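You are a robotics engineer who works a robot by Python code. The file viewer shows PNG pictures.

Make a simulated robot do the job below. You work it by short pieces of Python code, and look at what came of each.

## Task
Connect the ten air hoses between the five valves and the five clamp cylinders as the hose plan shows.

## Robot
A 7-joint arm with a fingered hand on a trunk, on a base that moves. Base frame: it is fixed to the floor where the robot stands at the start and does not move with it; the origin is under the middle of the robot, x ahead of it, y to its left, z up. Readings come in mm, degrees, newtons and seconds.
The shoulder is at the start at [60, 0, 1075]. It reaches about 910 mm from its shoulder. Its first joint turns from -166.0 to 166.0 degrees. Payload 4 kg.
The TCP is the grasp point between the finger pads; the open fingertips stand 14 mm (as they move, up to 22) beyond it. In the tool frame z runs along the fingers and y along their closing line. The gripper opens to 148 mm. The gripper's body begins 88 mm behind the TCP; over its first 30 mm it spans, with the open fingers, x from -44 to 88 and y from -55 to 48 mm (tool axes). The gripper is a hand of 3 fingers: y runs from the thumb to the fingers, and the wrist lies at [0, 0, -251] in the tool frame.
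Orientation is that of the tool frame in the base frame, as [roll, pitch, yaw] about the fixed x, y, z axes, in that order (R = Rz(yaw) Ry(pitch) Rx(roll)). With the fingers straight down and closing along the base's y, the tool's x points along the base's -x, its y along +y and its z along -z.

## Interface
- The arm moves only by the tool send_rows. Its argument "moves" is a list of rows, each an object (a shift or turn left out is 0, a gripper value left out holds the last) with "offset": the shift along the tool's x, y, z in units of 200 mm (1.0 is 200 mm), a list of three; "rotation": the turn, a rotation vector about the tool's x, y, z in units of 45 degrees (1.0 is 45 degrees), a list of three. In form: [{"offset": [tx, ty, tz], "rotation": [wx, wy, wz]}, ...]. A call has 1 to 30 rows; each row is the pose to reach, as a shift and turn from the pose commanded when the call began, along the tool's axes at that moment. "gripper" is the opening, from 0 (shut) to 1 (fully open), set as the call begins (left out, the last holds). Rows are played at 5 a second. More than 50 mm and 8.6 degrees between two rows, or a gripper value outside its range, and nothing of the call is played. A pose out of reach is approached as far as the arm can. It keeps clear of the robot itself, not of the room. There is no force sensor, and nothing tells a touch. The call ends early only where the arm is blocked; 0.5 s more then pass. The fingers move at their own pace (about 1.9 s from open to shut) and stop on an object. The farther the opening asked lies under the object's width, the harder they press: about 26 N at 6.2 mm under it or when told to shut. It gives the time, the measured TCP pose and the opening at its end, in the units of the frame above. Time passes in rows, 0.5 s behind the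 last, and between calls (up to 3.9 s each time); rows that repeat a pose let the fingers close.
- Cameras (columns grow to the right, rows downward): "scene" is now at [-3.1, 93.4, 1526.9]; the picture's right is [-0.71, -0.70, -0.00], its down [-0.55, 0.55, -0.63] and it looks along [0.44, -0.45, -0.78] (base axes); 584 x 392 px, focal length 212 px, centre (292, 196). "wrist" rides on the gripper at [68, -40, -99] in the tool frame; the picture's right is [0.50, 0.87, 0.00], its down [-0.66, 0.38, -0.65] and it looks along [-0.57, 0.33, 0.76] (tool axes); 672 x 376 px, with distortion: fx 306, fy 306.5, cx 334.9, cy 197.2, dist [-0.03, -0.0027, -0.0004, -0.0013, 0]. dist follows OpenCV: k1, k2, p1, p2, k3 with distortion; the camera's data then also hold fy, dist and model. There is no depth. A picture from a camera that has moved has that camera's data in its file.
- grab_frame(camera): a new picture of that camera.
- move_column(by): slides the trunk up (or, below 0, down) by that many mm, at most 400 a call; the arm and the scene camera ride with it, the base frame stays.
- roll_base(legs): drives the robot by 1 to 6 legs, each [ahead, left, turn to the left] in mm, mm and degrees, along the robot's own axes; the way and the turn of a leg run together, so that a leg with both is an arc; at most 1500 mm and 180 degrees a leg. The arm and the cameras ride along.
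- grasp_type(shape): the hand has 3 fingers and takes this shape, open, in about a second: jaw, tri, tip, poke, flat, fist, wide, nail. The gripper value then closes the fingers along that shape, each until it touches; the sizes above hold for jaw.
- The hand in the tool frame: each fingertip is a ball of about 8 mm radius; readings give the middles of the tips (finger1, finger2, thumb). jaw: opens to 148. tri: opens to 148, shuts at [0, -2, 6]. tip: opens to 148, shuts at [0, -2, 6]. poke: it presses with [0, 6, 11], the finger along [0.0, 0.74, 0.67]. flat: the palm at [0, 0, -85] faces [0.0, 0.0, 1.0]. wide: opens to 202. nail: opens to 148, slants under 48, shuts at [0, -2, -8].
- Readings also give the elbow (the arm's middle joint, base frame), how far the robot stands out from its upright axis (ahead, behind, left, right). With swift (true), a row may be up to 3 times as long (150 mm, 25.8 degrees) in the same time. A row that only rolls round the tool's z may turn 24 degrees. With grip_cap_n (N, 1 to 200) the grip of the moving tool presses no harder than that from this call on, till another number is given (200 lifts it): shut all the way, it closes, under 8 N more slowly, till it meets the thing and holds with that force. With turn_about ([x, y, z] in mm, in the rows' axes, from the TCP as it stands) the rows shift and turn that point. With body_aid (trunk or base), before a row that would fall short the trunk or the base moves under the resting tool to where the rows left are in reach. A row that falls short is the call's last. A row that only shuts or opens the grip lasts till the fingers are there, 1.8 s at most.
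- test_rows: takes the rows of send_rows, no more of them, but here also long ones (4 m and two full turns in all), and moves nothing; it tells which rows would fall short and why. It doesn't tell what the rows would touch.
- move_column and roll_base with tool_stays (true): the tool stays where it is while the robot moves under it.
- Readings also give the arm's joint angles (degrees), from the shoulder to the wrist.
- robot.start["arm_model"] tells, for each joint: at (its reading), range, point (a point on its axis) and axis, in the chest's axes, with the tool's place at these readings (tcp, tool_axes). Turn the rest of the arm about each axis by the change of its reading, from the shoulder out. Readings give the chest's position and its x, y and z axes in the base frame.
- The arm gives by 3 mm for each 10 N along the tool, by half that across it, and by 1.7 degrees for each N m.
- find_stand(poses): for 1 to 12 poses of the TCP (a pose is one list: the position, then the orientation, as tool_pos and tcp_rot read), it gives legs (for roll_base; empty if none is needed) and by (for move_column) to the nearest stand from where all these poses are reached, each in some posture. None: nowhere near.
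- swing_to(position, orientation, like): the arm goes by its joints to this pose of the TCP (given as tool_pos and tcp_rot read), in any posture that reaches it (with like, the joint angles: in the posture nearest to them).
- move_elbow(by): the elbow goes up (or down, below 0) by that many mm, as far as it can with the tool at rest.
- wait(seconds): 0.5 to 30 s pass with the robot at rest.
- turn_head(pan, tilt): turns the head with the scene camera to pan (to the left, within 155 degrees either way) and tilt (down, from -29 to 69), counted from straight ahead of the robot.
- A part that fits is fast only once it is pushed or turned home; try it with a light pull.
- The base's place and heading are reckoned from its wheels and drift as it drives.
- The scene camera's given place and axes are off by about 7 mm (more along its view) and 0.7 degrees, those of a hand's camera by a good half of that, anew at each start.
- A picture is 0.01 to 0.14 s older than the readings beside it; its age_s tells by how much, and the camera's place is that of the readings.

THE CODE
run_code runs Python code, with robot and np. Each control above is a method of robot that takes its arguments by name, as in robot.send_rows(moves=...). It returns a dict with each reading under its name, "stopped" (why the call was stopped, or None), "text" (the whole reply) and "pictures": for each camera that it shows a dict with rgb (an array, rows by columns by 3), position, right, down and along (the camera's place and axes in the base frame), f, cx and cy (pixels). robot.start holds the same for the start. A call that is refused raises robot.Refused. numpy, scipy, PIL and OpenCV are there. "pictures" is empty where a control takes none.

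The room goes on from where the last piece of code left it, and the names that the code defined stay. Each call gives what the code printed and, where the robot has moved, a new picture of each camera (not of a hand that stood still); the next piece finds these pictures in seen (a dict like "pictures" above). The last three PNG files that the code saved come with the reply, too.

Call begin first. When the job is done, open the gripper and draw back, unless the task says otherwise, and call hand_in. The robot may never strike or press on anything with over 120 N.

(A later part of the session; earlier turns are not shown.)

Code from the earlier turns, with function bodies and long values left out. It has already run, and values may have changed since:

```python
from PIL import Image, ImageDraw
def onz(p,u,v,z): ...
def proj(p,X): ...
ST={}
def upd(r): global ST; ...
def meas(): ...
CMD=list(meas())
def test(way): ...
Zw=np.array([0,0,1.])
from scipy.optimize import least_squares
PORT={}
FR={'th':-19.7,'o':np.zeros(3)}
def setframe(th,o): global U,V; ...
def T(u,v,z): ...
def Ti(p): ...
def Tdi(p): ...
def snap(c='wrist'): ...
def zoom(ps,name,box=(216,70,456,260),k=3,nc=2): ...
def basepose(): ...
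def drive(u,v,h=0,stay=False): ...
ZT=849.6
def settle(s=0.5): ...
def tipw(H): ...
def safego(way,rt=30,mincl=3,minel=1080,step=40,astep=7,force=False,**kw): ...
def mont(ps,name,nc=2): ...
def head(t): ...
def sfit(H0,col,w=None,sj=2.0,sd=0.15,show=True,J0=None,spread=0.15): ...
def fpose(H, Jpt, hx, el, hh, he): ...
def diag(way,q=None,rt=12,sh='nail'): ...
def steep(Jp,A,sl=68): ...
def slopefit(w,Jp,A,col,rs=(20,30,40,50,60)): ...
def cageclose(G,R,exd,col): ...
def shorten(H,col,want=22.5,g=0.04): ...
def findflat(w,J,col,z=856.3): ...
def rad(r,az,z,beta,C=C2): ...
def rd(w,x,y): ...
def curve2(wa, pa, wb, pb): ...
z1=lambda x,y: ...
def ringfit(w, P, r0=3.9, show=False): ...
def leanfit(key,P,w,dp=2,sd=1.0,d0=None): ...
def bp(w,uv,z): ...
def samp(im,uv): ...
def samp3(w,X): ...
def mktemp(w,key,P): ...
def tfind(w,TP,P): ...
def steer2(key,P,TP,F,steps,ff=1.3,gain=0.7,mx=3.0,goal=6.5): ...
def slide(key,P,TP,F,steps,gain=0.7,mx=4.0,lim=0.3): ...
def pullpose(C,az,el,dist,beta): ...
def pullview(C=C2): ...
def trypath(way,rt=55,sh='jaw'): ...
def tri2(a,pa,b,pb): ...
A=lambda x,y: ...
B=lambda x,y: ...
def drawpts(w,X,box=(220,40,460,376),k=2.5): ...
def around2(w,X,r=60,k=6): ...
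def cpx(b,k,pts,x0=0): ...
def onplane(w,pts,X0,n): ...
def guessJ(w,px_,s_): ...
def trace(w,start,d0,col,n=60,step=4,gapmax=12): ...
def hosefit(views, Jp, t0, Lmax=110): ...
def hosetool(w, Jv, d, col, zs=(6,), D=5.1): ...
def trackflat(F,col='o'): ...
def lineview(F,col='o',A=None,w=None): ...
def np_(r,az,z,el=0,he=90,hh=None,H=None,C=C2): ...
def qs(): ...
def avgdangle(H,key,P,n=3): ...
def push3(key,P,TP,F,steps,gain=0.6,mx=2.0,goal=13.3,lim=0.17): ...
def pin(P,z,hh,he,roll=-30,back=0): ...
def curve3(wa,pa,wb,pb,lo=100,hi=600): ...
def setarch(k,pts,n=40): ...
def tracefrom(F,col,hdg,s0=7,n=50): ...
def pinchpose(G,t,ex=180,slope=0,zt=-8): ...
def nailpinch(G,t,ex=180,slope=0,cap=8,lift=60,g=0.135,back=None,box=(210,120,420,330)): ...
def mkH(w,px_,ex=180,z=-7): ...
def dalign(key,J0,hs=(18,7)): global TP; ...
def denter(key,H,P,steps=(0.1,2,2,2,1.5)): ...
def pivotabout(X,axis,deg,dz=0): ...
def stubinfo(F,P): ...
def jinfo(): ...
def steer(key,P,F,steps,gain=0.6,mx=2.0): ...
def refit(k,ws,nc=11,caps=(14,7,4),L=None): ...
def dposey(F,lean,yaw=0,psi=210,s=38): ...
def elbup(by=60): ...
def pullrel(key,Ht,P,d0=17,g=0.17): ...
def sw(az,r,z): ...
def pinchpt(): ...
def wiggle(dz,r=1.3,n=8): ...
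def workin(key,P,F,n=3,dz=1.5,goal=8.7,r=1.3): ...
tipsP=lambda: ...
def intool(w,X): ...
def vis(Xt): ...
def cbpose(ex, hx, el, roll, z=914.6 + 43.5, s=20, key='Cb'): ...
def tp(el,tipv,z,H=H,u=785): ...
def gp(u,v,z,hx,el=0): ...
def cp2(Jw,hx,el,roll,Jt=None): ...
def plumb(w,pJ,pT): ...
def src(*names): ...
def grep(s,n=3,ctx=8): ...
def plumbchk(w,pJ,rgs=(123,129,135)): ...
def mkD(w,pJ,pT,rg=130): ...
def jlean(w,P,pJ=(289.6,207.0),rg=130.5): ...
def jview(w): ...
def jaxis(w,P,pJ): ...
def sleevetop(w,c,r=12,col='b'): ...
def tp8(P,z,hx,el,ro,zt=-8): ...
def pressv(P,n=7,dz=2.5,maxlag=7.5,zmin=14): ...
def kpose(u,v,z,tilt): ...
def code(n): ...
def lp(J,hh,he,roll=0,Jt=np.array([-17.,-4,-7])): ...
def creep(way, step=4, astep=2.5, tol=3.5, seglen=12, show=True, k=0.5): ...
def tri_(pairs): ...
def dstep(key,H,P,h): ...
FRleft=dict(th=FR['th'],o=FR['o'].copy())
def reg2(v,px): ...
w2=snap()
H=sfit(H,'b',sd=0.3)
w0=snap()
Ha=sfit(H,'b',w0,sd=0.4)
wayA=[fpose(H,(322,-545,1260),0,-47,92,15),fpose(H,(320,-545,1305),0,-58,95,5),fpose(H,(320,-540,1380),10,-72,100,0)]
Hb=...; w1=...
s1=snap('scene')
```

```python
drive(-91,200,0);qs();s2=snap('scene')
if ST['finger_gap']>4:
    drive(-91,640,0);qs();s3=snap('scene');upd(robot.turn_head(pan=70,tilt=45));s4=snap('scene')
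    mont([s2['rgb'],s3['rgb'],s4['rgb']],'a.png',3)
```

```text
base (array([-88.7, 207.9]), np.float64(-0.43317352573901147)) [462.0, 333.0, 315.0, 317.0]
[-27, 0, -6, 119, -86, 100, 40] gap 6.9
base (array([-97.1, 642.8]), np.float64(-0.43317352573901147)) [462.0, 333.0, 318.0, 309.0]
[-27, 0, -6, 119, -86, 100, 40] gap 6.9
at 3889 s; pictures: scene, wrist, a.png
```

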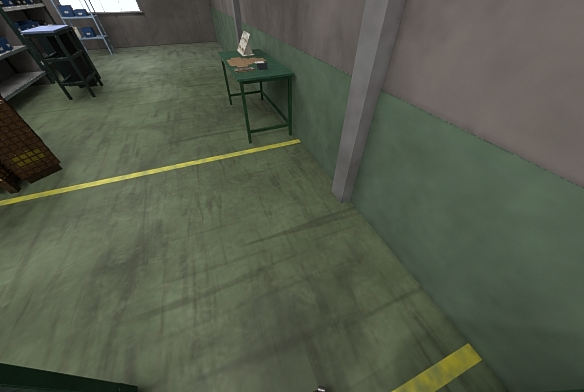

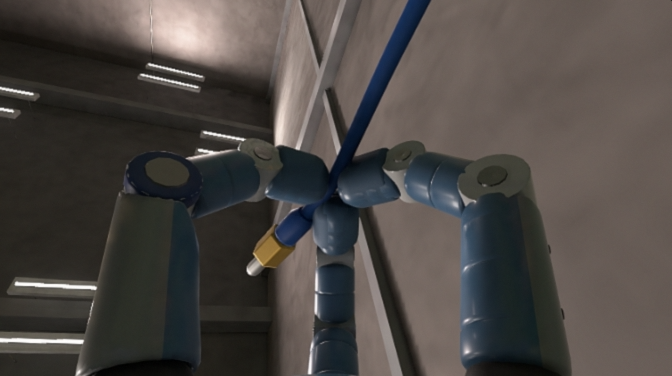

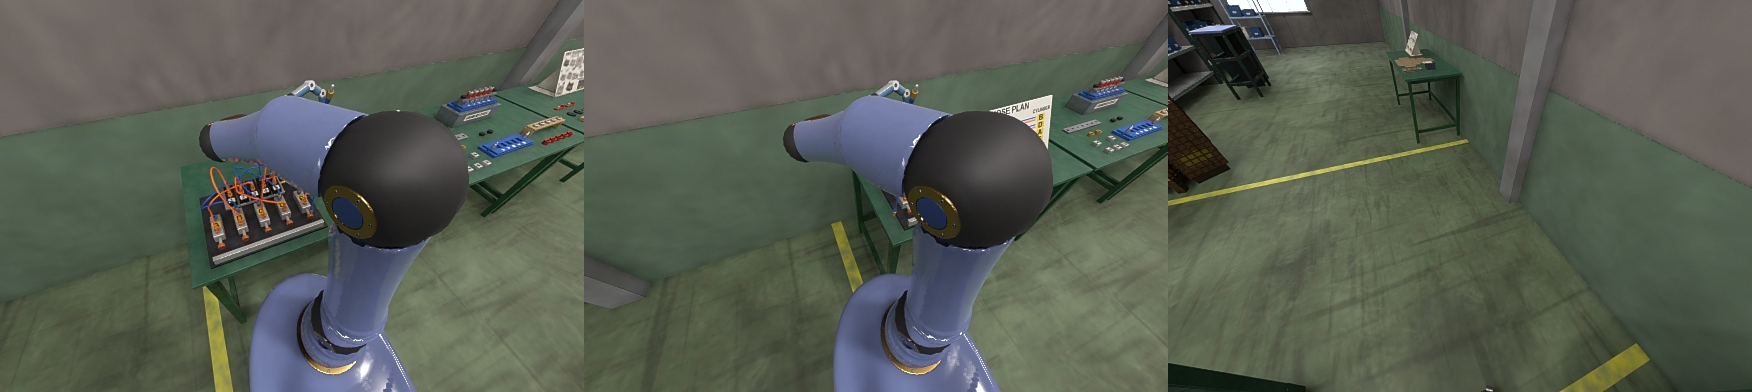

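```python
print('pillar',Ti(onz(s4,340,202,0)).round(),Ti(onz(s4,332,192,0)).round())
for z in (0,400,850): print(z,Ti(onz(s4,135,385,z)).round(),Ti(onz(s4,0,365,z)).round())
upd(robot.turn_head(pan=125,tilt=60));s5=snap('scene');Image.fromarray(s5['rgb']).resize((1168,784),Image.LANCZOS).save('a.png')
```

```text
pillar [ 867. 2127.   -1.] [ 860. 2289.   -1.]
0 [-930. 1267.   -1.] [-1700.  1644.    -1.]
400 [-729. 1170.  399.] [-1308.  1453.   399.]
850 [-504. 1060.  849.] [-866. 1238.  849.]
at 3895 s; pictures: scene, wrist, a.png
```

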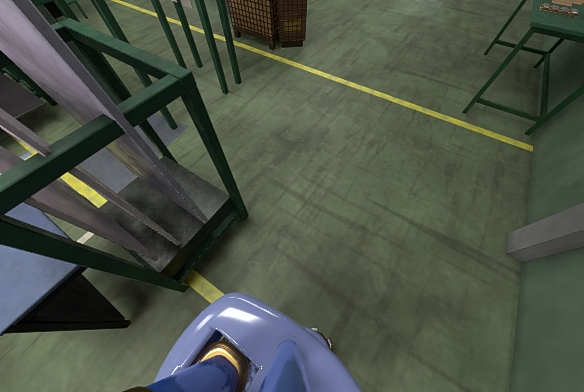

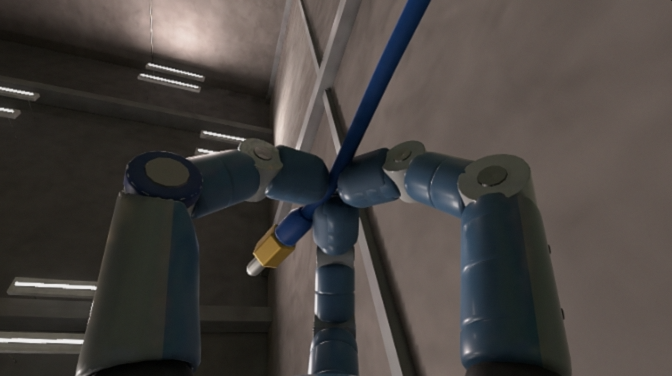

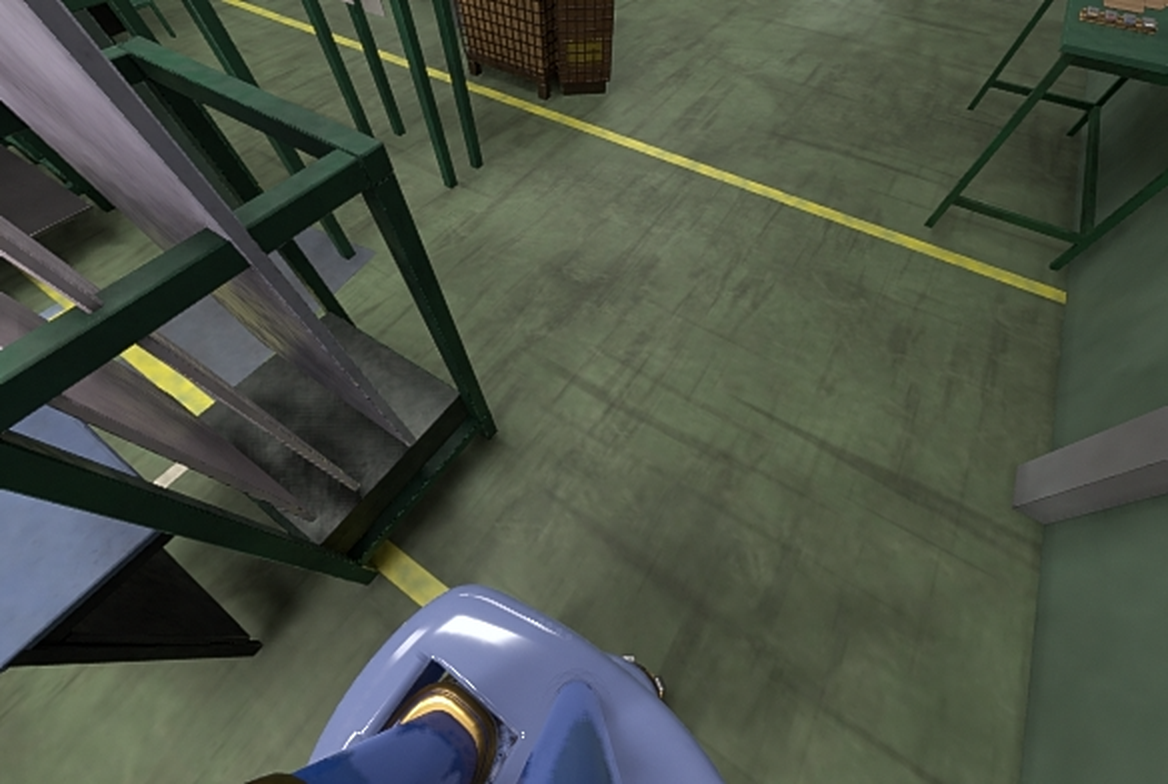

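```python
print(Ti(onz(s5,247,219,0)).round(),Ti(onz(s5,186,291,0)).round(),Ti(onz(s5,130,325,0)).round(),Ti(onz(s5,527,300,0)).round(),Ti(onz(s5,533,150,0)).round())
upd(robot.turn_head(pan=5,tilt=50))
```

```text
[-895. 1217.   -1.] [-885.  569.   -1.] [-1024.   229.    -1.] [1045. 1845.   -1.] [ 938. 3396.   -1.]
at 3900 s; pictures: scene, wrist
```

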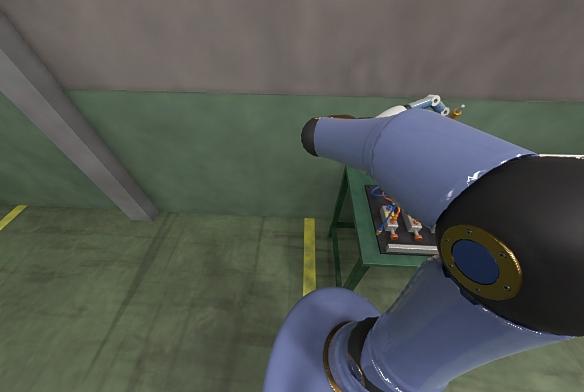

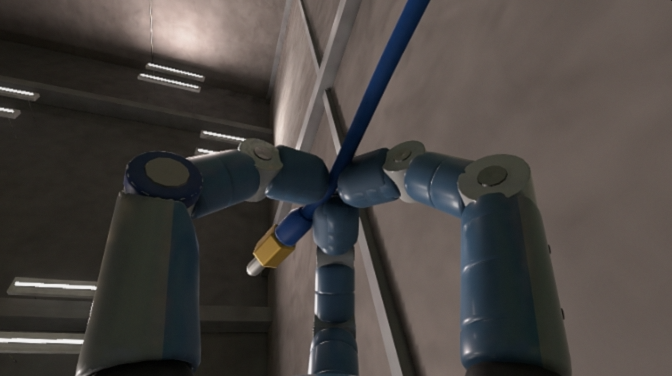

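```python
drive(-60,1060,0);qs()
if ST['finger_gap']>4:
    drive(-60,1060,-90);qs()
if ST['finger_gap']>4:
    drive(590,1060,-90);settle(1);qs();s1=snap('scene');print(Ti(CMD[0]))
```

```text
base (array([ -61.9, 1061.6]), np.float64(0.2668264742609878)) [462.0, 326.0, 334.0, 323.0]
[-27, 0, -6, 119, -86, 100, 40] gap 6.9
base (array([ -60.1, 1066.2]), np.float64(-90.13317352573901)) [462.0, 331.0, 334.0, 325.0]
[-27, 0, -6, 119, -86, 100, 40] gap 6.9
base (array([ 592.1, 1066.1]), np.float64(-89.33317352573901)) [462.0, 331.0, 334.0, 305.0]
[-27, 0, -6, 119, -86, 100, 40] gap 6.9
[ 473.2  648.3 1363.4]
at 3928 s; pictures: scene, wrist
```

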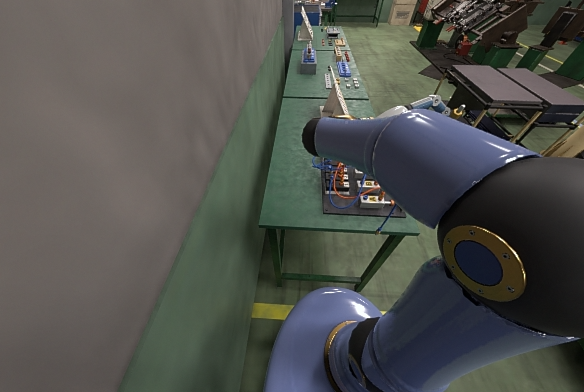

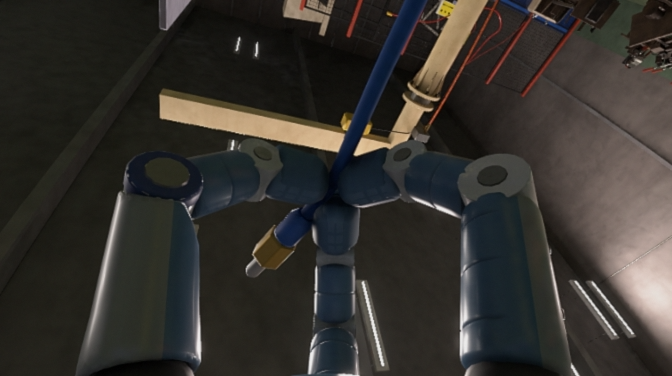

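```python
from scipy.optimize import minimize
print('corners',Ti(onz(s1,258.5,224,ZT)).round(),Ti(onz(s1,419,235.5,ZT)).round())
def elast(z0,el,lam=87,mp=0.5,L=384,N=24,th0=None,xend=None):
    ds=L/N;wt=1/(lam**2*(1+mp)*L)*1.15   # weight per length for EI=1
    def xz(th): return np.cumsum(np.cos(th))*ds,z0+np.cumsum(np.sin(th))*ds
    def E(th):
        x,z=xz(th);k=np.diff(np.r_[np.radians(el),th]);k[0]*=np.sqrt(2)
        ze=z[-1];h=np.clip(ze-854,0,None);pl=np.where(h>46,h-23,h/2)
        e=0.5*np.sum(k**2)/ds+wt*ds*np.sum(z-z0)+mp*wt*L*pl+1e-3*np.sum(np.clip(854-z,0,None)**2)
        if xend is not None: e+=1e-4*(x[-1]-xend)**2
        return e*100
    th=np.linspace(np.radians(el),-1.2,N) if th0 is None else th0
    r=minimize(E,th,method='BFGS');x,z=xz(r.x);return x,z,r.x
th=None
for z0,el in ((1380,-72),(1330,-50),(1290,-30),(1250,-10),(1220,5),(1190,20),(1160,35),(1130,50),(1100,65),(1060,80),(1020,90),(990,90),(960,90)):
    x,z,th=elast(z0,el,th0=th);print(z0,el,'end x %.0f z %.0f'%(x[-1],z[-1]),'top %.0f'%z.max(),'slope %.0f'%np.degrees(th[-1]))
```

```text
corners [937. 588. 849.] [288. 575. 849.]
1380 -72 end x 29 z 998 top 1365 slope -89
1330 -50 end x 63 z 957 top 1317 slope -88
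1290 -30 end x 93 z 930 top 1281 slope -87
1250 -10 end x 120 z 907 top 1245 slope -86
1220 5 end x 155 z 900 top 1219 slope -82
1190 20 end x 182 z 895 top 1193 slope -79
1160 35 end x 199 z 890 top 1170 slope -77
1130 50 end x 213 z 886 top 1150 slope -75
1100 65 end x 225 z 886 top 1132 slope -73
1060 80 end x 233 z 877 top 1105 slope -70
1020 90 end x 236 z 859 top 1075 slope -68
990 90 end x 257 z 854 top 1049 slope -61
960 90 end x 279 z 854 top 1024 slope -53
at 3928 s; pictures: none, as the robot has not moved
```

```python
print(FR,FRleft);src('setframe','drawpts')
pts=[T(268,545,ZT),T(915,545,ZT),T(306,482,858),T(660,482,858),T(660,8,858)]+[PORT[k]+[0,0,20] for k in ('Ao','Ab','Bo','Bb','1b','1o','2b','3b')]
Image.fromarray(drawpts(s1,np.array(pts),(245,140,435,250),6)).save('a.png')
```

```text
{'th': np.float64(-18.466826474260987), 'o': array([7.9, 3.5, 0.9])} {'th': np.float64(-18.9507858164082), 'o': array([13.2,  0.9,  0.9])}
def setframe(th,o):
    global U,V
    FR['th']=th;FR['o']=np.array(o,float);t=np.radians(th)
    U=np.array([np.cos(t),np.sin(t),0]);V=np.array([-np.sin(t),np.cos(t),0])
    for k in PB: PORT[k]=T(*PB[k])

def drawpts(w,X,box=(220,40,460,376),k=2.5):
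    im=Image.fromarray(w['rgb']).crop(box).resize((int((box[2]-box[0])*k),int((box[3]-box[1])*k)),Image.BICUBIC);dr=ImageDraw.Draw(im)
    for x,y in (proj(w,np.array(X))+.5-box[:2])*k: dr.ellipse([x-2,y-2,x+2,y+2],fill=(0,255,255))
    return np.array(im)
at 3928 s; pictures: a.png
```

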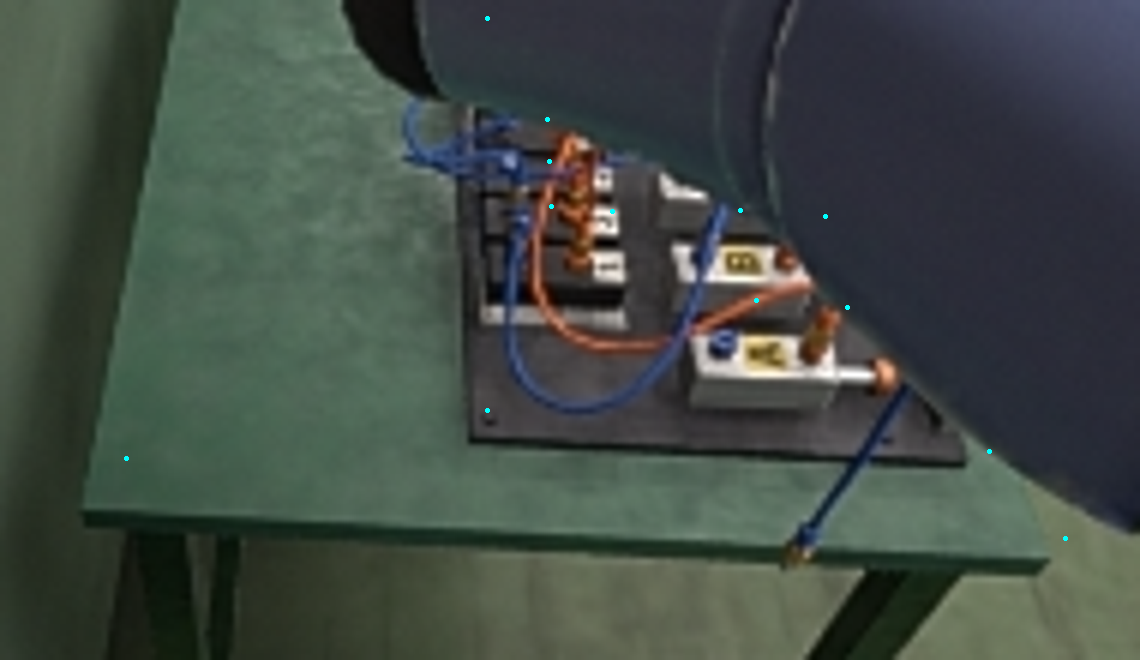

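```python
obs=[((482,425,914.6),(722,343)),((660,482,858),(470,437)),((306,482,858),(963,459)),((622,345,944),(521,218)),((420,425,944),(828,316))]
th0=FR['th'];c0=T(550,400,0)
def st_(x):
    t_=np.radians(th0+x[0]);setframe(th0+x[0],c0+np.r_[x[1:3],0]-550*np.array([np.cos(t_),np.sin(t_),0])-400*np.array([-np.sin(t_),np.cos(t_),0]))
def f_(x):
    st_(x);return np.r_[(proj(s1,np.array([T(*a) for a,b in obs]))-np.array([[245+b[0]/6-.5,140+b[1]/6-.5] for a,b in obs])).ravel(),x[0]/2]
r_=least_squares(f_,np.zeros(3));f_(r_.x);print(r_.x,Tdi(np.r_[r_.x[1:],0]),r_.fun.round(1),FR,basepose(),Ti(CMD[0]))
wayA=[fpose(H,(540,600,1385),-45,-72,45,0),fpose(H,(660,560,1385),-10,-70,80,0),fpose(H,(760,440,1375),0,-60,88,0),fpose(H,(745,410,1300),-3,-28,87,0),fpose(H,(725,405,1255),-3,-8,87,0)]
wayB=[fpose(H,(665,408,1200),-3,10,87,0),fpose(H,(605,415,1140),-3,40,87,0),fpose(H,(545,425,1085),-3,70,87,0),fpose(H,(500,440,1040),0,88,88,0),fpose(H,(482,445,1000),0,90,88,0),fpose(H,(482,425,946),0,90,88,0)]
q=diag(wayA+wayB)
```

```text
[ 2.3 26.6 14.2] [21.6 21.1  0. ] [ 0.2 -0.9 -1.1  0.1  0.9  0.7  0.3  0.1 -0.2 -0.3  1.1] {'th': np.float64(-16.167364548253808), 'o': array([43.3, -8.2,  0.9])} (array([ 597. , 1042.8]), np.float64(-91.53263545174619)) [ 461.6  630.1 1363.4]
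[ 540.  591. 1369.] wr [ 718.  768. 1367.] [-33, -16, -2, 132, -98, 77, 39] err 0 (208.7, 'wall', 39) [(313, 'Bo1o', 7), (393, 'Do2o', 3)]
[ 666.  553. 1370.] wr [ 710.  800. 1367.] [-40, -22, -5, 137, -116, 50, 47] err 0 (216.7, 'wall', 39) [(335, 'Bo1o', 27), (410, 'Bb1b', 40)]
[ 769.  434. 1361.] wr [ 777.  685. 1362.] [-41, 2, -9, 116, -125, 42, 67] err 0 (149.6, 'wall', 36) [(302, 'Bo1o', 40), (384, 'Do2o', 40)]
[ 760.  403. 1293.] wr [ 776.  654. 1292.] [-37, 12, -8, 118, -135, 48, 113] err 0 (145.4, 'wall', 40) [(238, 'Bo1o', 31), (313, 'Do2o', 31)]
[ 741.  398. 1254.] wr [ 757.  649. 1254.] [-33, 15, -7, 121, -142, 52, 141] err 0 (139.9, 'wall', 40) [(205, 'Bo1o', 31), (280, 'Db2b', 31)]
[ 681.  401. 1204.] wr [ 697.  652. 1205.] [-22, 18, -4, 128, -156, 58, 171] err 0 (184.9, 'wall', 40) [(145, 'Bo1o', 29), (221, 'Do2o', 27)]
[ 617.  408. 1152.] wr [ 632.  659. 1154.] [46, 44, 63, 134, -163, 74, 171] err 32 (176.6, '1b', 31) [(74, 'Bo1o', 15), (159, 'Do2o', 15)]
[ 549.  419. 1101.] wr [ 563.  669. 1104.] [68, 78, 77, 139, -163, 72, 171] err 100 (141.2, 'Ao', 19) [(40, 'Bo1o', 12), (110, 'Ao3o', 19)]
[ 499.  434. 1057.] wr [ 508.  685. 1059.] [86, 117, 88, 137, -163, 52, 139] err 108 (81.2, 'Ao', 19) [(53, 'Bo1o', 0), (60, 'Ao3o', 18)]
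[ 481.  439. 1017.] wr [ 489.  690. 1020.] [93, 117, 83, 134, -163, 45, 137] err 51 (48.7, 'Ao', 17) [(29, 'Ao3o', 15), (57, 'Bb1b', 27)]
[481. 419. 963.] wr [489. 670. 966.] [94, 117, 80, 128, -163, 40, 135] err 50 (16.3, 'Ab', 15) [(-5, 'Ao3o', 12), (0, 'Bb1b', 27)]
at 3928 s; pictures: none, as the robot has not moved
```

```python
wayA=[fpose(H,(500,620,1385),-60,-55,25,22),fpose(H,(600,570,1380),-20,-35,75,45),fpose(H,(715,440,1345),-3,-25,95,50),fpose(H,(725,405,1255),-3,-8,95,40)]
wayB=[fpose(H,(665,408,1200),-3,10,95,30),fpose(H,(605,415,1140),-3,40,95,20),fpose(H,(545,425,1085),-3,70,88,10),fpose(H,(500,440,1040),0,88,80,0),fpose(H,(482,445,1000),0,90,76,0),fpose(H,(482,425,946),0,90,76,0)]
q=diag(wayA+wayB)
print(test(wayA+wayB)[:500])
print(Ti(np.array(ST['chest position'])))
```

```text
[ 499.  609. 1371.] wr [ 738.  676. 1411.] [-30, -2, -3, 112, -78, 96, 47] err 0 (189.0, 'wall', 39) [(311, 'Bo1o', 7), (388, 'Do2o', 7)]
[ 610.  561. 1368.] wr [ 762.  716. 1492.] [-35, -8, -1, 103, -61, 76, 39] err 0 (164.7, 'wall', 39) [(329, 'Bo1o', 3), (409, 'Do2o', 3)]
[ 729.  434. 1335.] wr [ 816.  605. 1497.] [-33, 14, -2, 77, -45, 65, 27] err 0 (110.8, 'wall', 39) [(295, 'Bo1o', 27), (371, 'Do2o', 27)]
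[ 741.  399. 1250.] wr [ 776.  591. 1407.] [-30, 13, -4, 93, -45, 37, 45] err 0 (128.7, 'wall', 40) [(228, 'Bo1o', 27), (301, 'Do2o', 27)]
[ 682.  401. 1201.] wr [ 673.  617. 1328.] [-37, 9, -25, 115, -110, 5, 121] err 0 (195.0, 'wall', 40) [(155, 'Bo1o', 27), (230, 'Do2o', 15)]
[ 618.  408. 1150.] wr [ 576.  646. 1219.] [65, 45, 80, 130, -163, 39, 158] err 0 (187.7, '1b', 27) [(70, 'Bo1o', 15), (154, 'Do2o', 15)]
[ 550.  419. 1101.] wr [ 546.  669. 1110.] [73, 117, 97, 136, -163, 60, 121] err 48 (140.0, 'Ao', 19) [(39, 'Bo1o', 12), (109, 'Ao3o', 19)]
[ 498.  434. 1057.] wr [ 542.  681. 1058.] [80, 117, 85, 141, -163, 69, 150] err 121 (85.6, 'Ao', 19) [(54, 'Bo1o', 0), (63, 'Ao3o', 17)]
[ 479.  439. 1017.] wr [ 540.  683. 1020.] [83, 117, 77, 143, -163, 73, 158] err 162 (53.5, 'Ao', 15) [(32, 'Ao3o', 15), (54, 'Bb1b', 27)]
[479. 419. 963.] wr [540. 663. 966.] [78, 109, 67, 139, -163, 76, 171] err 194 (16.3, 'Ab', 15) [(-5, 'Ao3o', 12), (-2, 'Bb1b', 26)]
every row is in reach
fingertips at the last pose, as now bent (base frame): [[621.0, 271.0, 973.0], [620.0, 273.0, 957.0], [635.0, 263.0, 962.0]]
[ 596.6 1044.2 1144.8]
at 3930 s; pictures: scene, wrist
```

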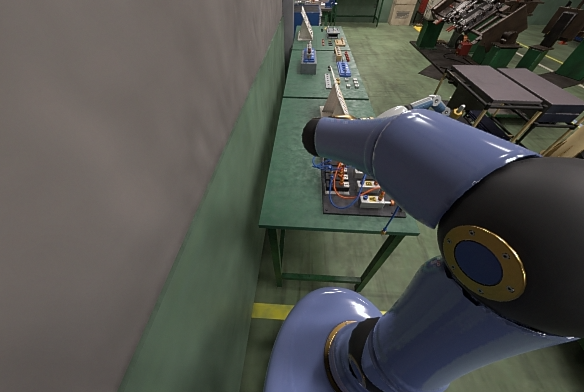

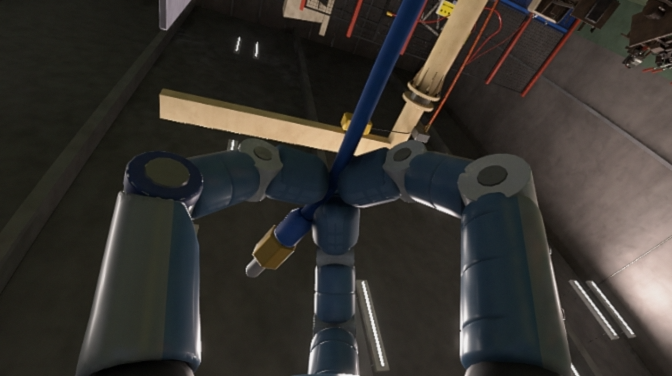

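```python
import io,contextlib
for hh in (100,104,108,112):
    wayA=[fpose(H,(500,620,1385),-60,-55,25,22),fpose(H,(600,570,1380),-15,-30,85,48),fpose(H,(715,440,1345),hh-90,-15,hh,50),fpose(H,(725,410,1275),hh-90,0,hh,42),fpose(H,(725,405,1245),hh-90,0,hh,20),fpose(H,(715,405,1235),hh-90,0,hh,0)]
    wayB=[fpose(H,(665,408,1200),0,15,95,0),fpose(H,(605,415,1140),-3,42,88,0),fpose(H,(545,425,1085),-3,70,87,0),fpose(H,(500,440,1040),0,88,85,0),fpose(H,(482,425,946),0,90,85,0)]
    print(hh);q=diag(wayA+wayB)
```

```text
100
[ 499.  609. 1371.] wr [ 738.  676. 1411.] [-30, -2, -3, 112, -78, 96, 47] err 0 (189.0, 'wall', 39) [(311, 'Bo1o', 7), (388, 'Do2o', 7)]
[ 611.  562. 1369.] wr [ 743.  721. 1512.] [-35, -10, -4, 101, -54, 73, 34] err 0 (184.4, 'wall', 39) [(334, 'Bo1o', 1), (413, 'Do2o', 0)]
[ 731.  438. 1337.] wr [ 753.  609. 1519.] [-32, 8, -9, 80, -23, 55, 7] err 0 (158.2, 'wall', 40) [(296, 'Bo1o', 27), (372, 'Do2o', 27)]
[ 742.  408. 1272.] wr [ 713.  592. 1440.] [-26, 9, -9, 94, -8, 30, 5] err 0 (158.2, 'wall', 40) [(243, 'Bo1o', 27), (317, 'Do2o', 27)]
[ 743.  402. 1244.] wr [ 704.  635. 1330.] [-86, 23, -81, 116, -41, -18, 54] err 0 (159.0, 'wall', 40) [(212, 'Bo1o', 31), (287, 'Do2o', 27)]
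[ 733.  402. 1236.] wr [ 692.  650. 1236.] [-83, 49, -85, 127, -9, -51, 47] err 0 (72.3, 'wall', 47) [(187, 'Bo1o', 31), (262, 'Db2b', 31)]
[ 681.  402. 1205.] wr [ 682.  653. 1212.] [-79, 48, -80, 129, 1, -47, 54] err 0 (77.8, 'wall', 47) [(148, 'Bo1o', 29), (224, 'Do2o', 27)]
[ 616.  408. 1152.] wr [ 630.  659. 1156.] [-63, 45, -65, 134, 6, -61, 72] err 0 (116.7, 'wall', 47) [(74, 'Bo1o', 15), (158, 'Do2o', 15)]
[ 549.  419. 1101.] wr [ 563.  669. 1104.] [-41, 47, -51, 135, 2, -77, 97] err 0 (141.2, 'Ao', 19) [(40, 'Bo1o', 12), (110, 'Ao3o', 19)]
[ 499.  434. 1057.] wr [ 521.  684. 1059.] [-28, 52, -43, 135, 1, -87, 114] err 0 (82.9, 'Ao', 19) [(54, 'Bo1o', 0), (61, 'Ao3o', 18)]
[480. 419. 963.] wr [502. 669. 966.] [-20, 69, -35, 124, 7, -93, 116] err 0 (16.3, 'Ab', 15) [(-5, 'Ao3o', 12), (0, 'Bb1b', 27)]
104
[ 499.  609. 1371.] wr [ 738.  676. 1411.] [-30, -2, -3, 112, -78, 96, 47] err 0 (189.0, 'wall', 39) [(311, 'Bo1o', 7), (388, 'Do2o', 7)]
[ 611.  562. 1369.] wr [ 743.  721. 1512.] [-35, -10, -4, 101, -54, 73, 34] err 0 (184.4, 'wall', 39) [(334, 'Bo1o', 1), (413, 'Do2o', 0)]
[ 731.  439. 1337.] wr [ 741.  611. 1519.] [-32, 7, -10, 81, -19, 52, 1] err 0 (166.9, 'wall', 40) [(295, 'Bo1o', 27), (371, 'Do2o', 27)]
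[ 743.  409. 1272.] wr [ 700.  591. 1440.] [-25, 8, -9, 94, 1, 30, -6] err 0 (167.1, 'wall', 40) [(242, 'Bo1o', 27), (316, 'Do2o', 27)]
[ 743.  403. 1244.] wr [ 688.  633. 1330.] [-35, 7, -20, 117, -2, -13, -3] err 0 (168.2, 'wall', 40) [(209, 'Bo1o', 31), (286, 'Do2o', 29)]
[ 733.  403. 1236.] wr [ 675.  647. 1236.] [-33, 14, -20, 127, -2, -51, -1] err 0 (175.6, 'wall', 40) [(185, 'Bo1o', 31), (261, 'Do2o', 31)]
[ 681.  402. 1205.] wr [ 682.  653. 1212.] [-34, 17, -19, 129, 17, -54, 4] err 0 (188.4, 'wall', 40) [(148, 'Bo1o', 29), (224, 'Do2o', 27)]
[ 616.  408. 1152.] wr [ 630.  659. 1156.] [-22, 24, -16, 134, 10, -65, 38] err 0 (178.5, '1b', 31) [(74, 'Bo1o', 15), (158, 'Do2o', 15)]
[ 549.  419. 1101.] wr [ 563.  669. 1104.] [-8, 33, -14, 135, -2, -77, 71] err 0 (141.2, 'Ao', 19) [(40, 'Bo1o', 12), (110, 'Ao3o', 19)]
[ 499.  434. 1057.] wr [ 521.  684. 1059.] [2, 41, -11, 135, -7, -86, 89] err 0 (82.9, 'Ao', 19) [(54, 'Bo1o', 0), (61, 'Ao3o', 18)]
[480. 419. 963.] wr [502. 669. 966.] [5, 59, -10, 124, -7, -93, 91] err 0 (16.3, 'Ab', 15) [(-5, 'Ao3o', 12), (0, 'Bb1b', 27)]
108
[ 499.  609. 1371.] wr [ 738.  676. 1411.] [-30, -2, -3, 112, -78, 96, 47] err 0 (189.0, 'wall', 39) [(311, 'Bo1o', 7), (388, 'Do2o', 7)]
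[ 611.  562. 1369.] wr [ 743.  721. 1512.] [-35, -10, -4, 101, -54, 73, 34] err 0 (184.4, 'wall', 39) [(334, 'Bo1o', 1), (413, 'Do2o', 0)]
[ 731.  440. 1337.] wr [ 729.  613. 1519.] [-32, 6, -12, 83, -15, 50, -6] err 0 (175.9, 'wall', 40) [(294, 'Bo1o', 27), (370, 'Do2o', 27)]
[ 743.  410. 1272.] wr [ 688.  588. 1440.] [-24, 8, -11, 94, 10, 30, -18] err 0 (176.2, 'wall', 40) [(240, 'Bo1o', 27), (315, 'Do2o', 27)]
[ 743.  404. 1244.] wr [ 673.  630. 1330.] [51, 18, 75, 117, 35, -16, -56] err 0 (177.6, 'wall', 40) [(207, 'Bo1o', 31), (284, 'Do2o', 31)]
[ 733.  405. 1236.] wr [ 658.  644. 1236.] [52, 41, 80, 127, 6, -50, -51] err 0 (184.3, 'wall', 40) [(183, 'Bo1o', 31), (259, 'Do2o', 31)]
[ 681.  402. 1205.] wr [ 682.  653. 1212.] [46, 45, 78, 129, 21, -70, -45] err 0 (188.4, 'wall', 40) [(148, 'Bo1o', 29), (224, 'Do2o', 27)]
[ 616.  408. 1152.] wr [ 630.  659. 1156.] [54, 61, 77, 134, 7, -75, -25] err 0 (178.5, '1b', 31) [(74, 'Bo1o', 15), (158, 'Do2o', 15)]
[ 549.  419. 1101.] wr [ 563.  669. 1104.] [67, 77, 76, 135, -8, -70, -7] err 0 (141.2, 'Ao', 19) [(40, 'Bo1o', 12), (110, 'Ao3o', 19)]
[ 499.  434. 1057.] wr [ 521.  684. 1059.] [76, 89, 72, 135, -18, -64, 5] err 0 (82.9, 'Ao', 19) [(54, 'Bo1o', 0), (61, 'Ao3o', 18)]
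[480. 419. 963.] wr [502. 669. 966.] [76, 100, 63, 124, -34, -58, 12] err 0 (16.3, 'Ab', 15) [(-5, 'Ao3o', 12), (0, 'Bb1b', 27)]
112
[ 499.  609. 1371.] wr [ 738.  676. 1411.] [-30, -2, -3, 112, -78, 96, 47] err 0 (189.0, 'wall', 39) [(311, 'Bo1o', 7), (388, 'Do2o', 7)]
[ 611.  562. 1369.] wr [ 743.  721. 1512.] [-35, -10, -4, 101, -54, 73, 34] err 0 (184.4, 'wall', 39) [(334, 'Bo1o', 1), (413, 'Do2o', 0)]
[ 731.  441. 1337.] wr [ 717.  613. 1519.] [-32, 6, -14, 84, -10, 49, -13] err 0 (183.0, 'wall', 7) [(292, 'Bo1o', 27), (369, 'Do2o', 27)]
[ 743.  411. 1272.] wr [ 675.  585. 1440.] [-24, 8, -12, 94, 18, 31, -29] err 0 (182.6, 'wall', 7) [(239, 'Bo1o', 27), (314, 'Do2o', 27)]
[ 743.  406. 1244.] wr [ 657.  625. 1330.] [-9, 6, 3, 117, 139, 16, -152] err 0 (187.2, 'wall', 40) [(204, 'Bo1o', 31), (282, 'Do2o', 31)]
[ 733.  406. 1236.] wr [ 641.  639. 1236.] [-22, 14, -14, 127, 162, 53, -171] err 1 (193.3, 'wall', 40) [(181, 'Bo1o', 31), (257, 'Do2o', 31)]
[ 681.  402. 1205.] wr [ 682.  653. 1212.] [-80, 78, -97, 129, 163, 51, -84] err 57 (2.4, 'wall', 47) [(148, 'Bo1o', 29), (224, 'Do2o', 27)]
[ 616.  408. 1152.] wr [ 630.  659. 1156.] [-68, 117, -107, 134, 163, 63, -19] err 31 (53.7, 'wall', 47) [(74, 'Bo1o', 15), (158, 'Do2o', 15)]
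[ 549.  419. 1101.] wr [ 563.  669. 1104.] [-63, 110, -91, 139, 163, 73, -10] err 100 (57.4, 'wall', 47) [(40, 'Bo1o', 12), (110, 'Ao3o', 19)]
[ 499.  434. 1057.] wr [ 521.  684. 1059.] [-2, 41, -15, 136, 163, 87, -89] err 110 (82.9, 'Ao', 19) [(54, 'Bo1o', 0), (61, 'Ao3o', 18)]
[480. 419. 963.] wr [502. 669. 966.] [30, 60, 15, 124, 162, 88, -110] err 26 (16.3, 'Ab', 15) [(-5, 'Ao3o', 12), (0, 'Bb1b', 27)]
at 3930 s; pictures: none, as the robot has not moved
```

```python
hh=104
wayA=[fpose(H,(500,620,1385),-60,-55,25,22),fpose(H,(600,570,1380),-15,-30,85,48),fpose(H,(705,450,1350),hh-90,-15,hh,50),fpose(H,(712,410,1310),hh-90,0,hh,46)]
safego(wayA[:2],12,step=12,astep=3.5);qs()
if ST['finger_gap']>4:
    safego(wayA[2:],12,step=12,astep=3.5);qs();settle(1.5);s1=snap('scene');w1=snap();zoom([s1],'a.png',(220,60,440,260),5,1)
```

```text
err 0 marg 16(q6) q [-35, -10, -4, 101, -54, 73, 34] clear (174.2, 'wall', 39) at 8/13 soft - elb 1483
[-34, -10, -3, 102, -55, 72, 34] gap 7.0
err 0 marg 46(q6) q [-24, 10, -11, 84, 3, 42, -10] clear (176.9, 'wall', 40) at 6/11 soft - elb 1472
[-22, 10, -9, 84, 3, 42, -10] gap 7.1
at 3940 s; pictures: scene, wrist, a.png
```

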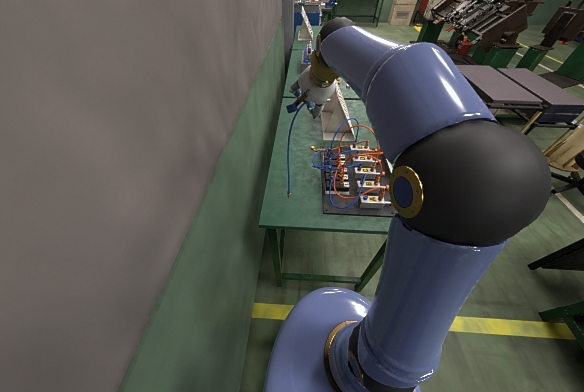

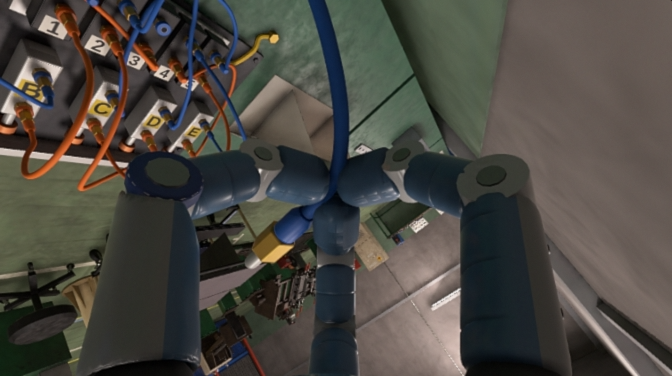

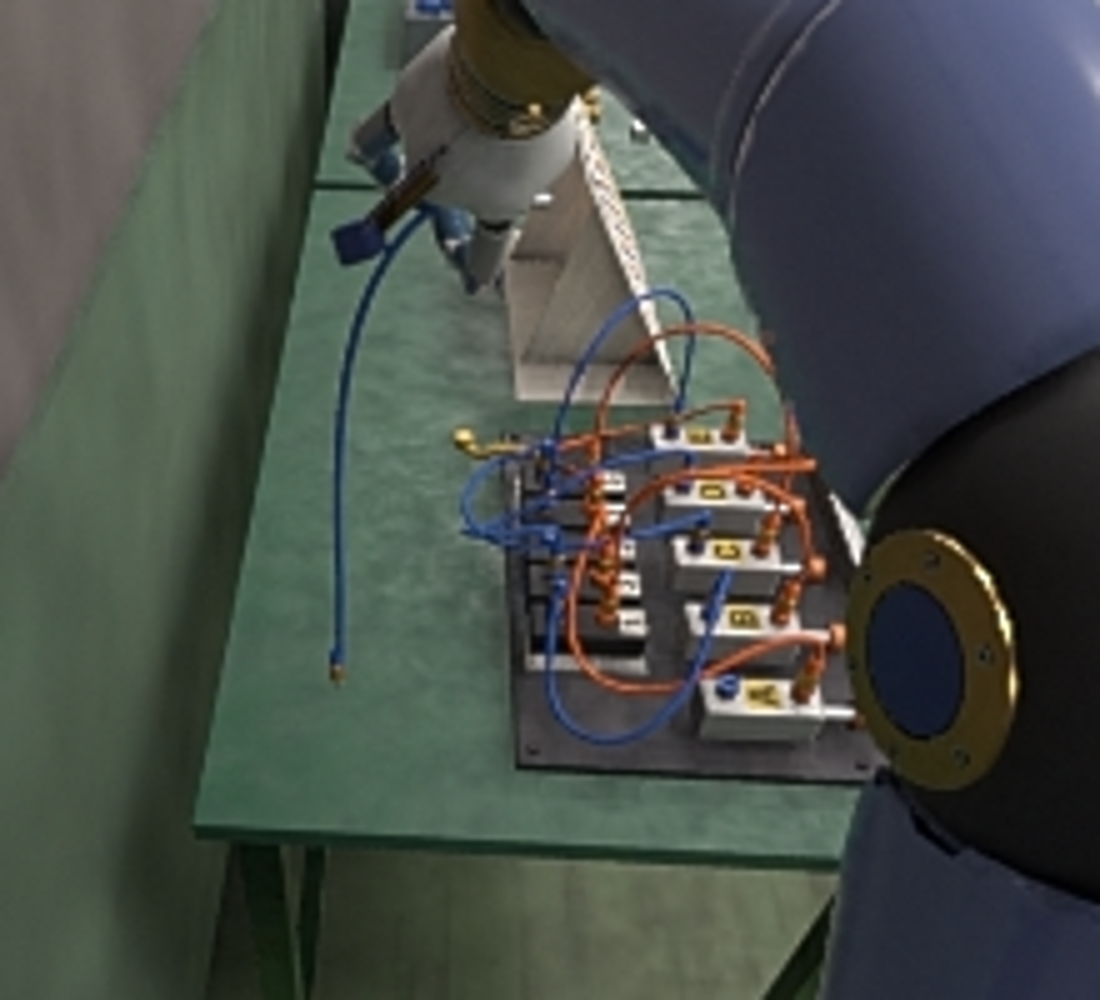

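```python
for z in (880,900,920,940): print(Ti(onz(s1,287.3,196.8,z)).round())
for he in (34,22,10,0):
    safego([fpose(H,(712,410,1310),hh-90,0,hh,he)],12,step=10,astep=3);qs()
    if abs(ST['joint angles'][4])>35: break
settle(1.5);s1=snap('scene');w1=snap();zoom([s1],'a.png',(220,60,440,260),5,1);print(Ti(np.array(ST['elbow'])).round())
```

```text
[812. 422. 879.]
[811. 438. 899.]
[809. 455. 919.]
[807. 472. 939.]
err 0 marg 49(q4) q [-23, 4, -9, 98, 2, 22, -9] clear (180.1, 'wall', 40) at 0/3 soft - elb 1475
[-23, 4, -9, 98, 2, 22, -9] gap 7.1
err 0 marg 38(q4) q [-18, 1, -4, 109, 12, 2, -19] clear (181.2, 'wall', 40) at 0/3 soft - elb 1480
[-22, 1, -7, 109, 6, 2, -13] gap 7.1
err 0 marg 29(q4) q [-18, 1, -4, 118, -1, -19, -6] clear (180.3, 'wall', 40) at 2/3 soft - elb 1482
[-19, 2, -5, 118, -1, -20, -6] gap 7.1
err 0 marg 24(q4) q [-19, 4, -5, 123, -1, -37, -6] clear (178.6, 'wall', 40) at 1/2 soft - elb 1479
[-19, 4, -5, 123, -1, -37, -6] gap 6.4
[ 610.  929. 1480.]
at 3951 s; pictures: scene, wrist, a.png
```

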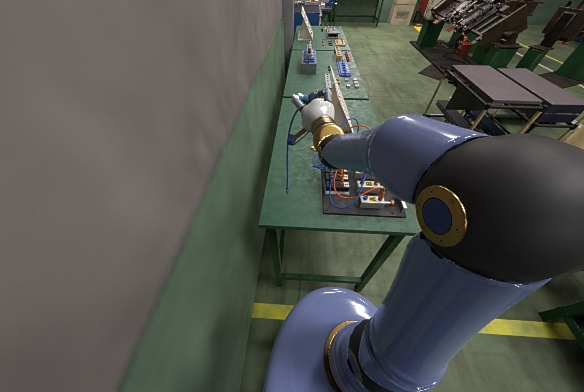

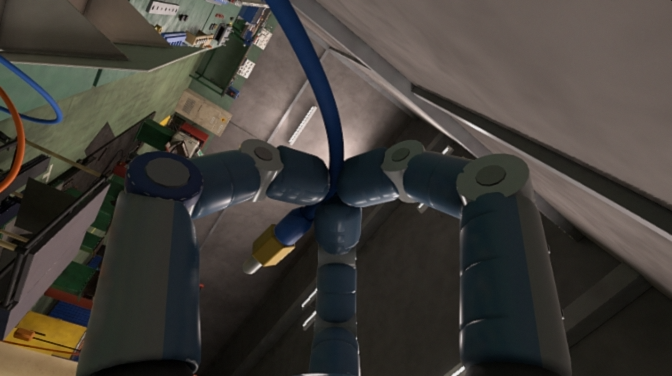

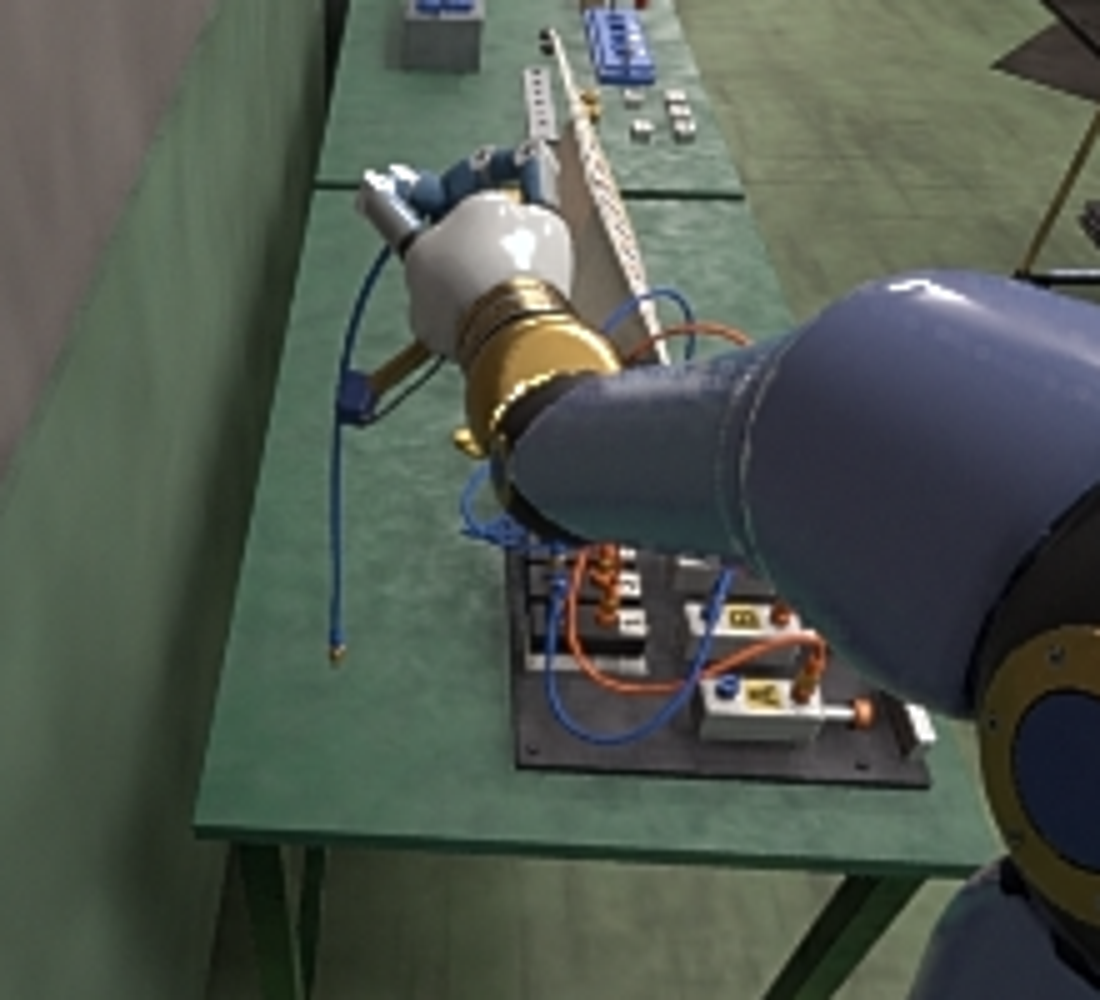

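```python
Hb=sfit(H,'b',w1,sd=0.4,sj=3);print(ST['fingertips'])
zoom([w2,w1],'a.png',(220,120,420,300),4.5,2);Image.fromarray(Hb['img']).save('b.png')
```

```text
hold tip [-61.1 -14.  -12.2] J [-16.8  -3.5  -5.7] d [-96.3 -23.  -14.1] world [-99.   -9.1 -11. ] score 49.7 63 sd [0.5 0.1 0.4] gap 6.4
[[8.7, 5.7, -9.2], [-5.8, 5.4, -10.3], [0.1, -11.1, -9.5]]
at 3951 s; pictures: a.png, b.png
```

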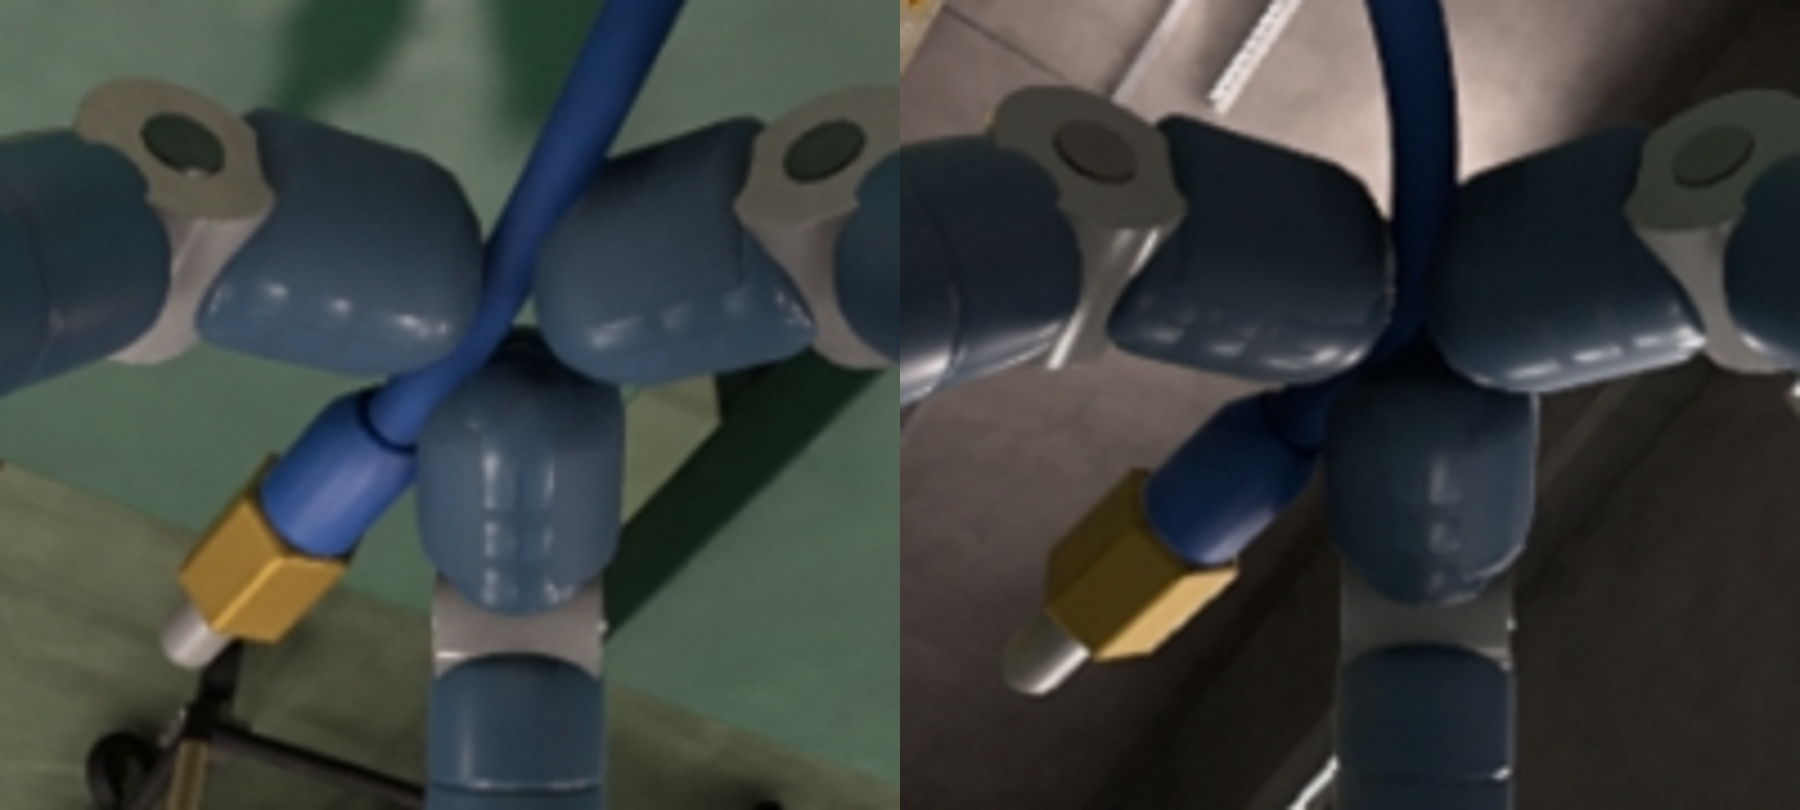

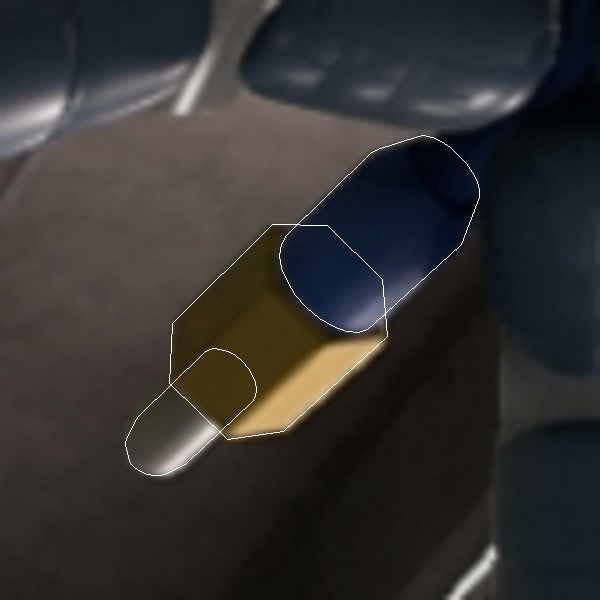

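```python
way=[fpose(H,(760,402,1300),4,0,94,0),fpose(H,(762,400,1262),2,0,92,0)]
safego(way,12,step=8,astep=3);qs();settle(1.5);s1=snap('scene');w1=snap();zoom([s1],'a.png',(240,120,380,240),8,1)
```

```text
err 0 marg 26(q4) q [-30, 15, -1, 118, 36, -49, -31] clear (104.3, 'wall', 40) at 3/4 soft - elb 1461
[-30, 15, -2, 118, 36, -49, -32] gap 6.3
at 3960 s; pictures: scene, wrist, a.png
```

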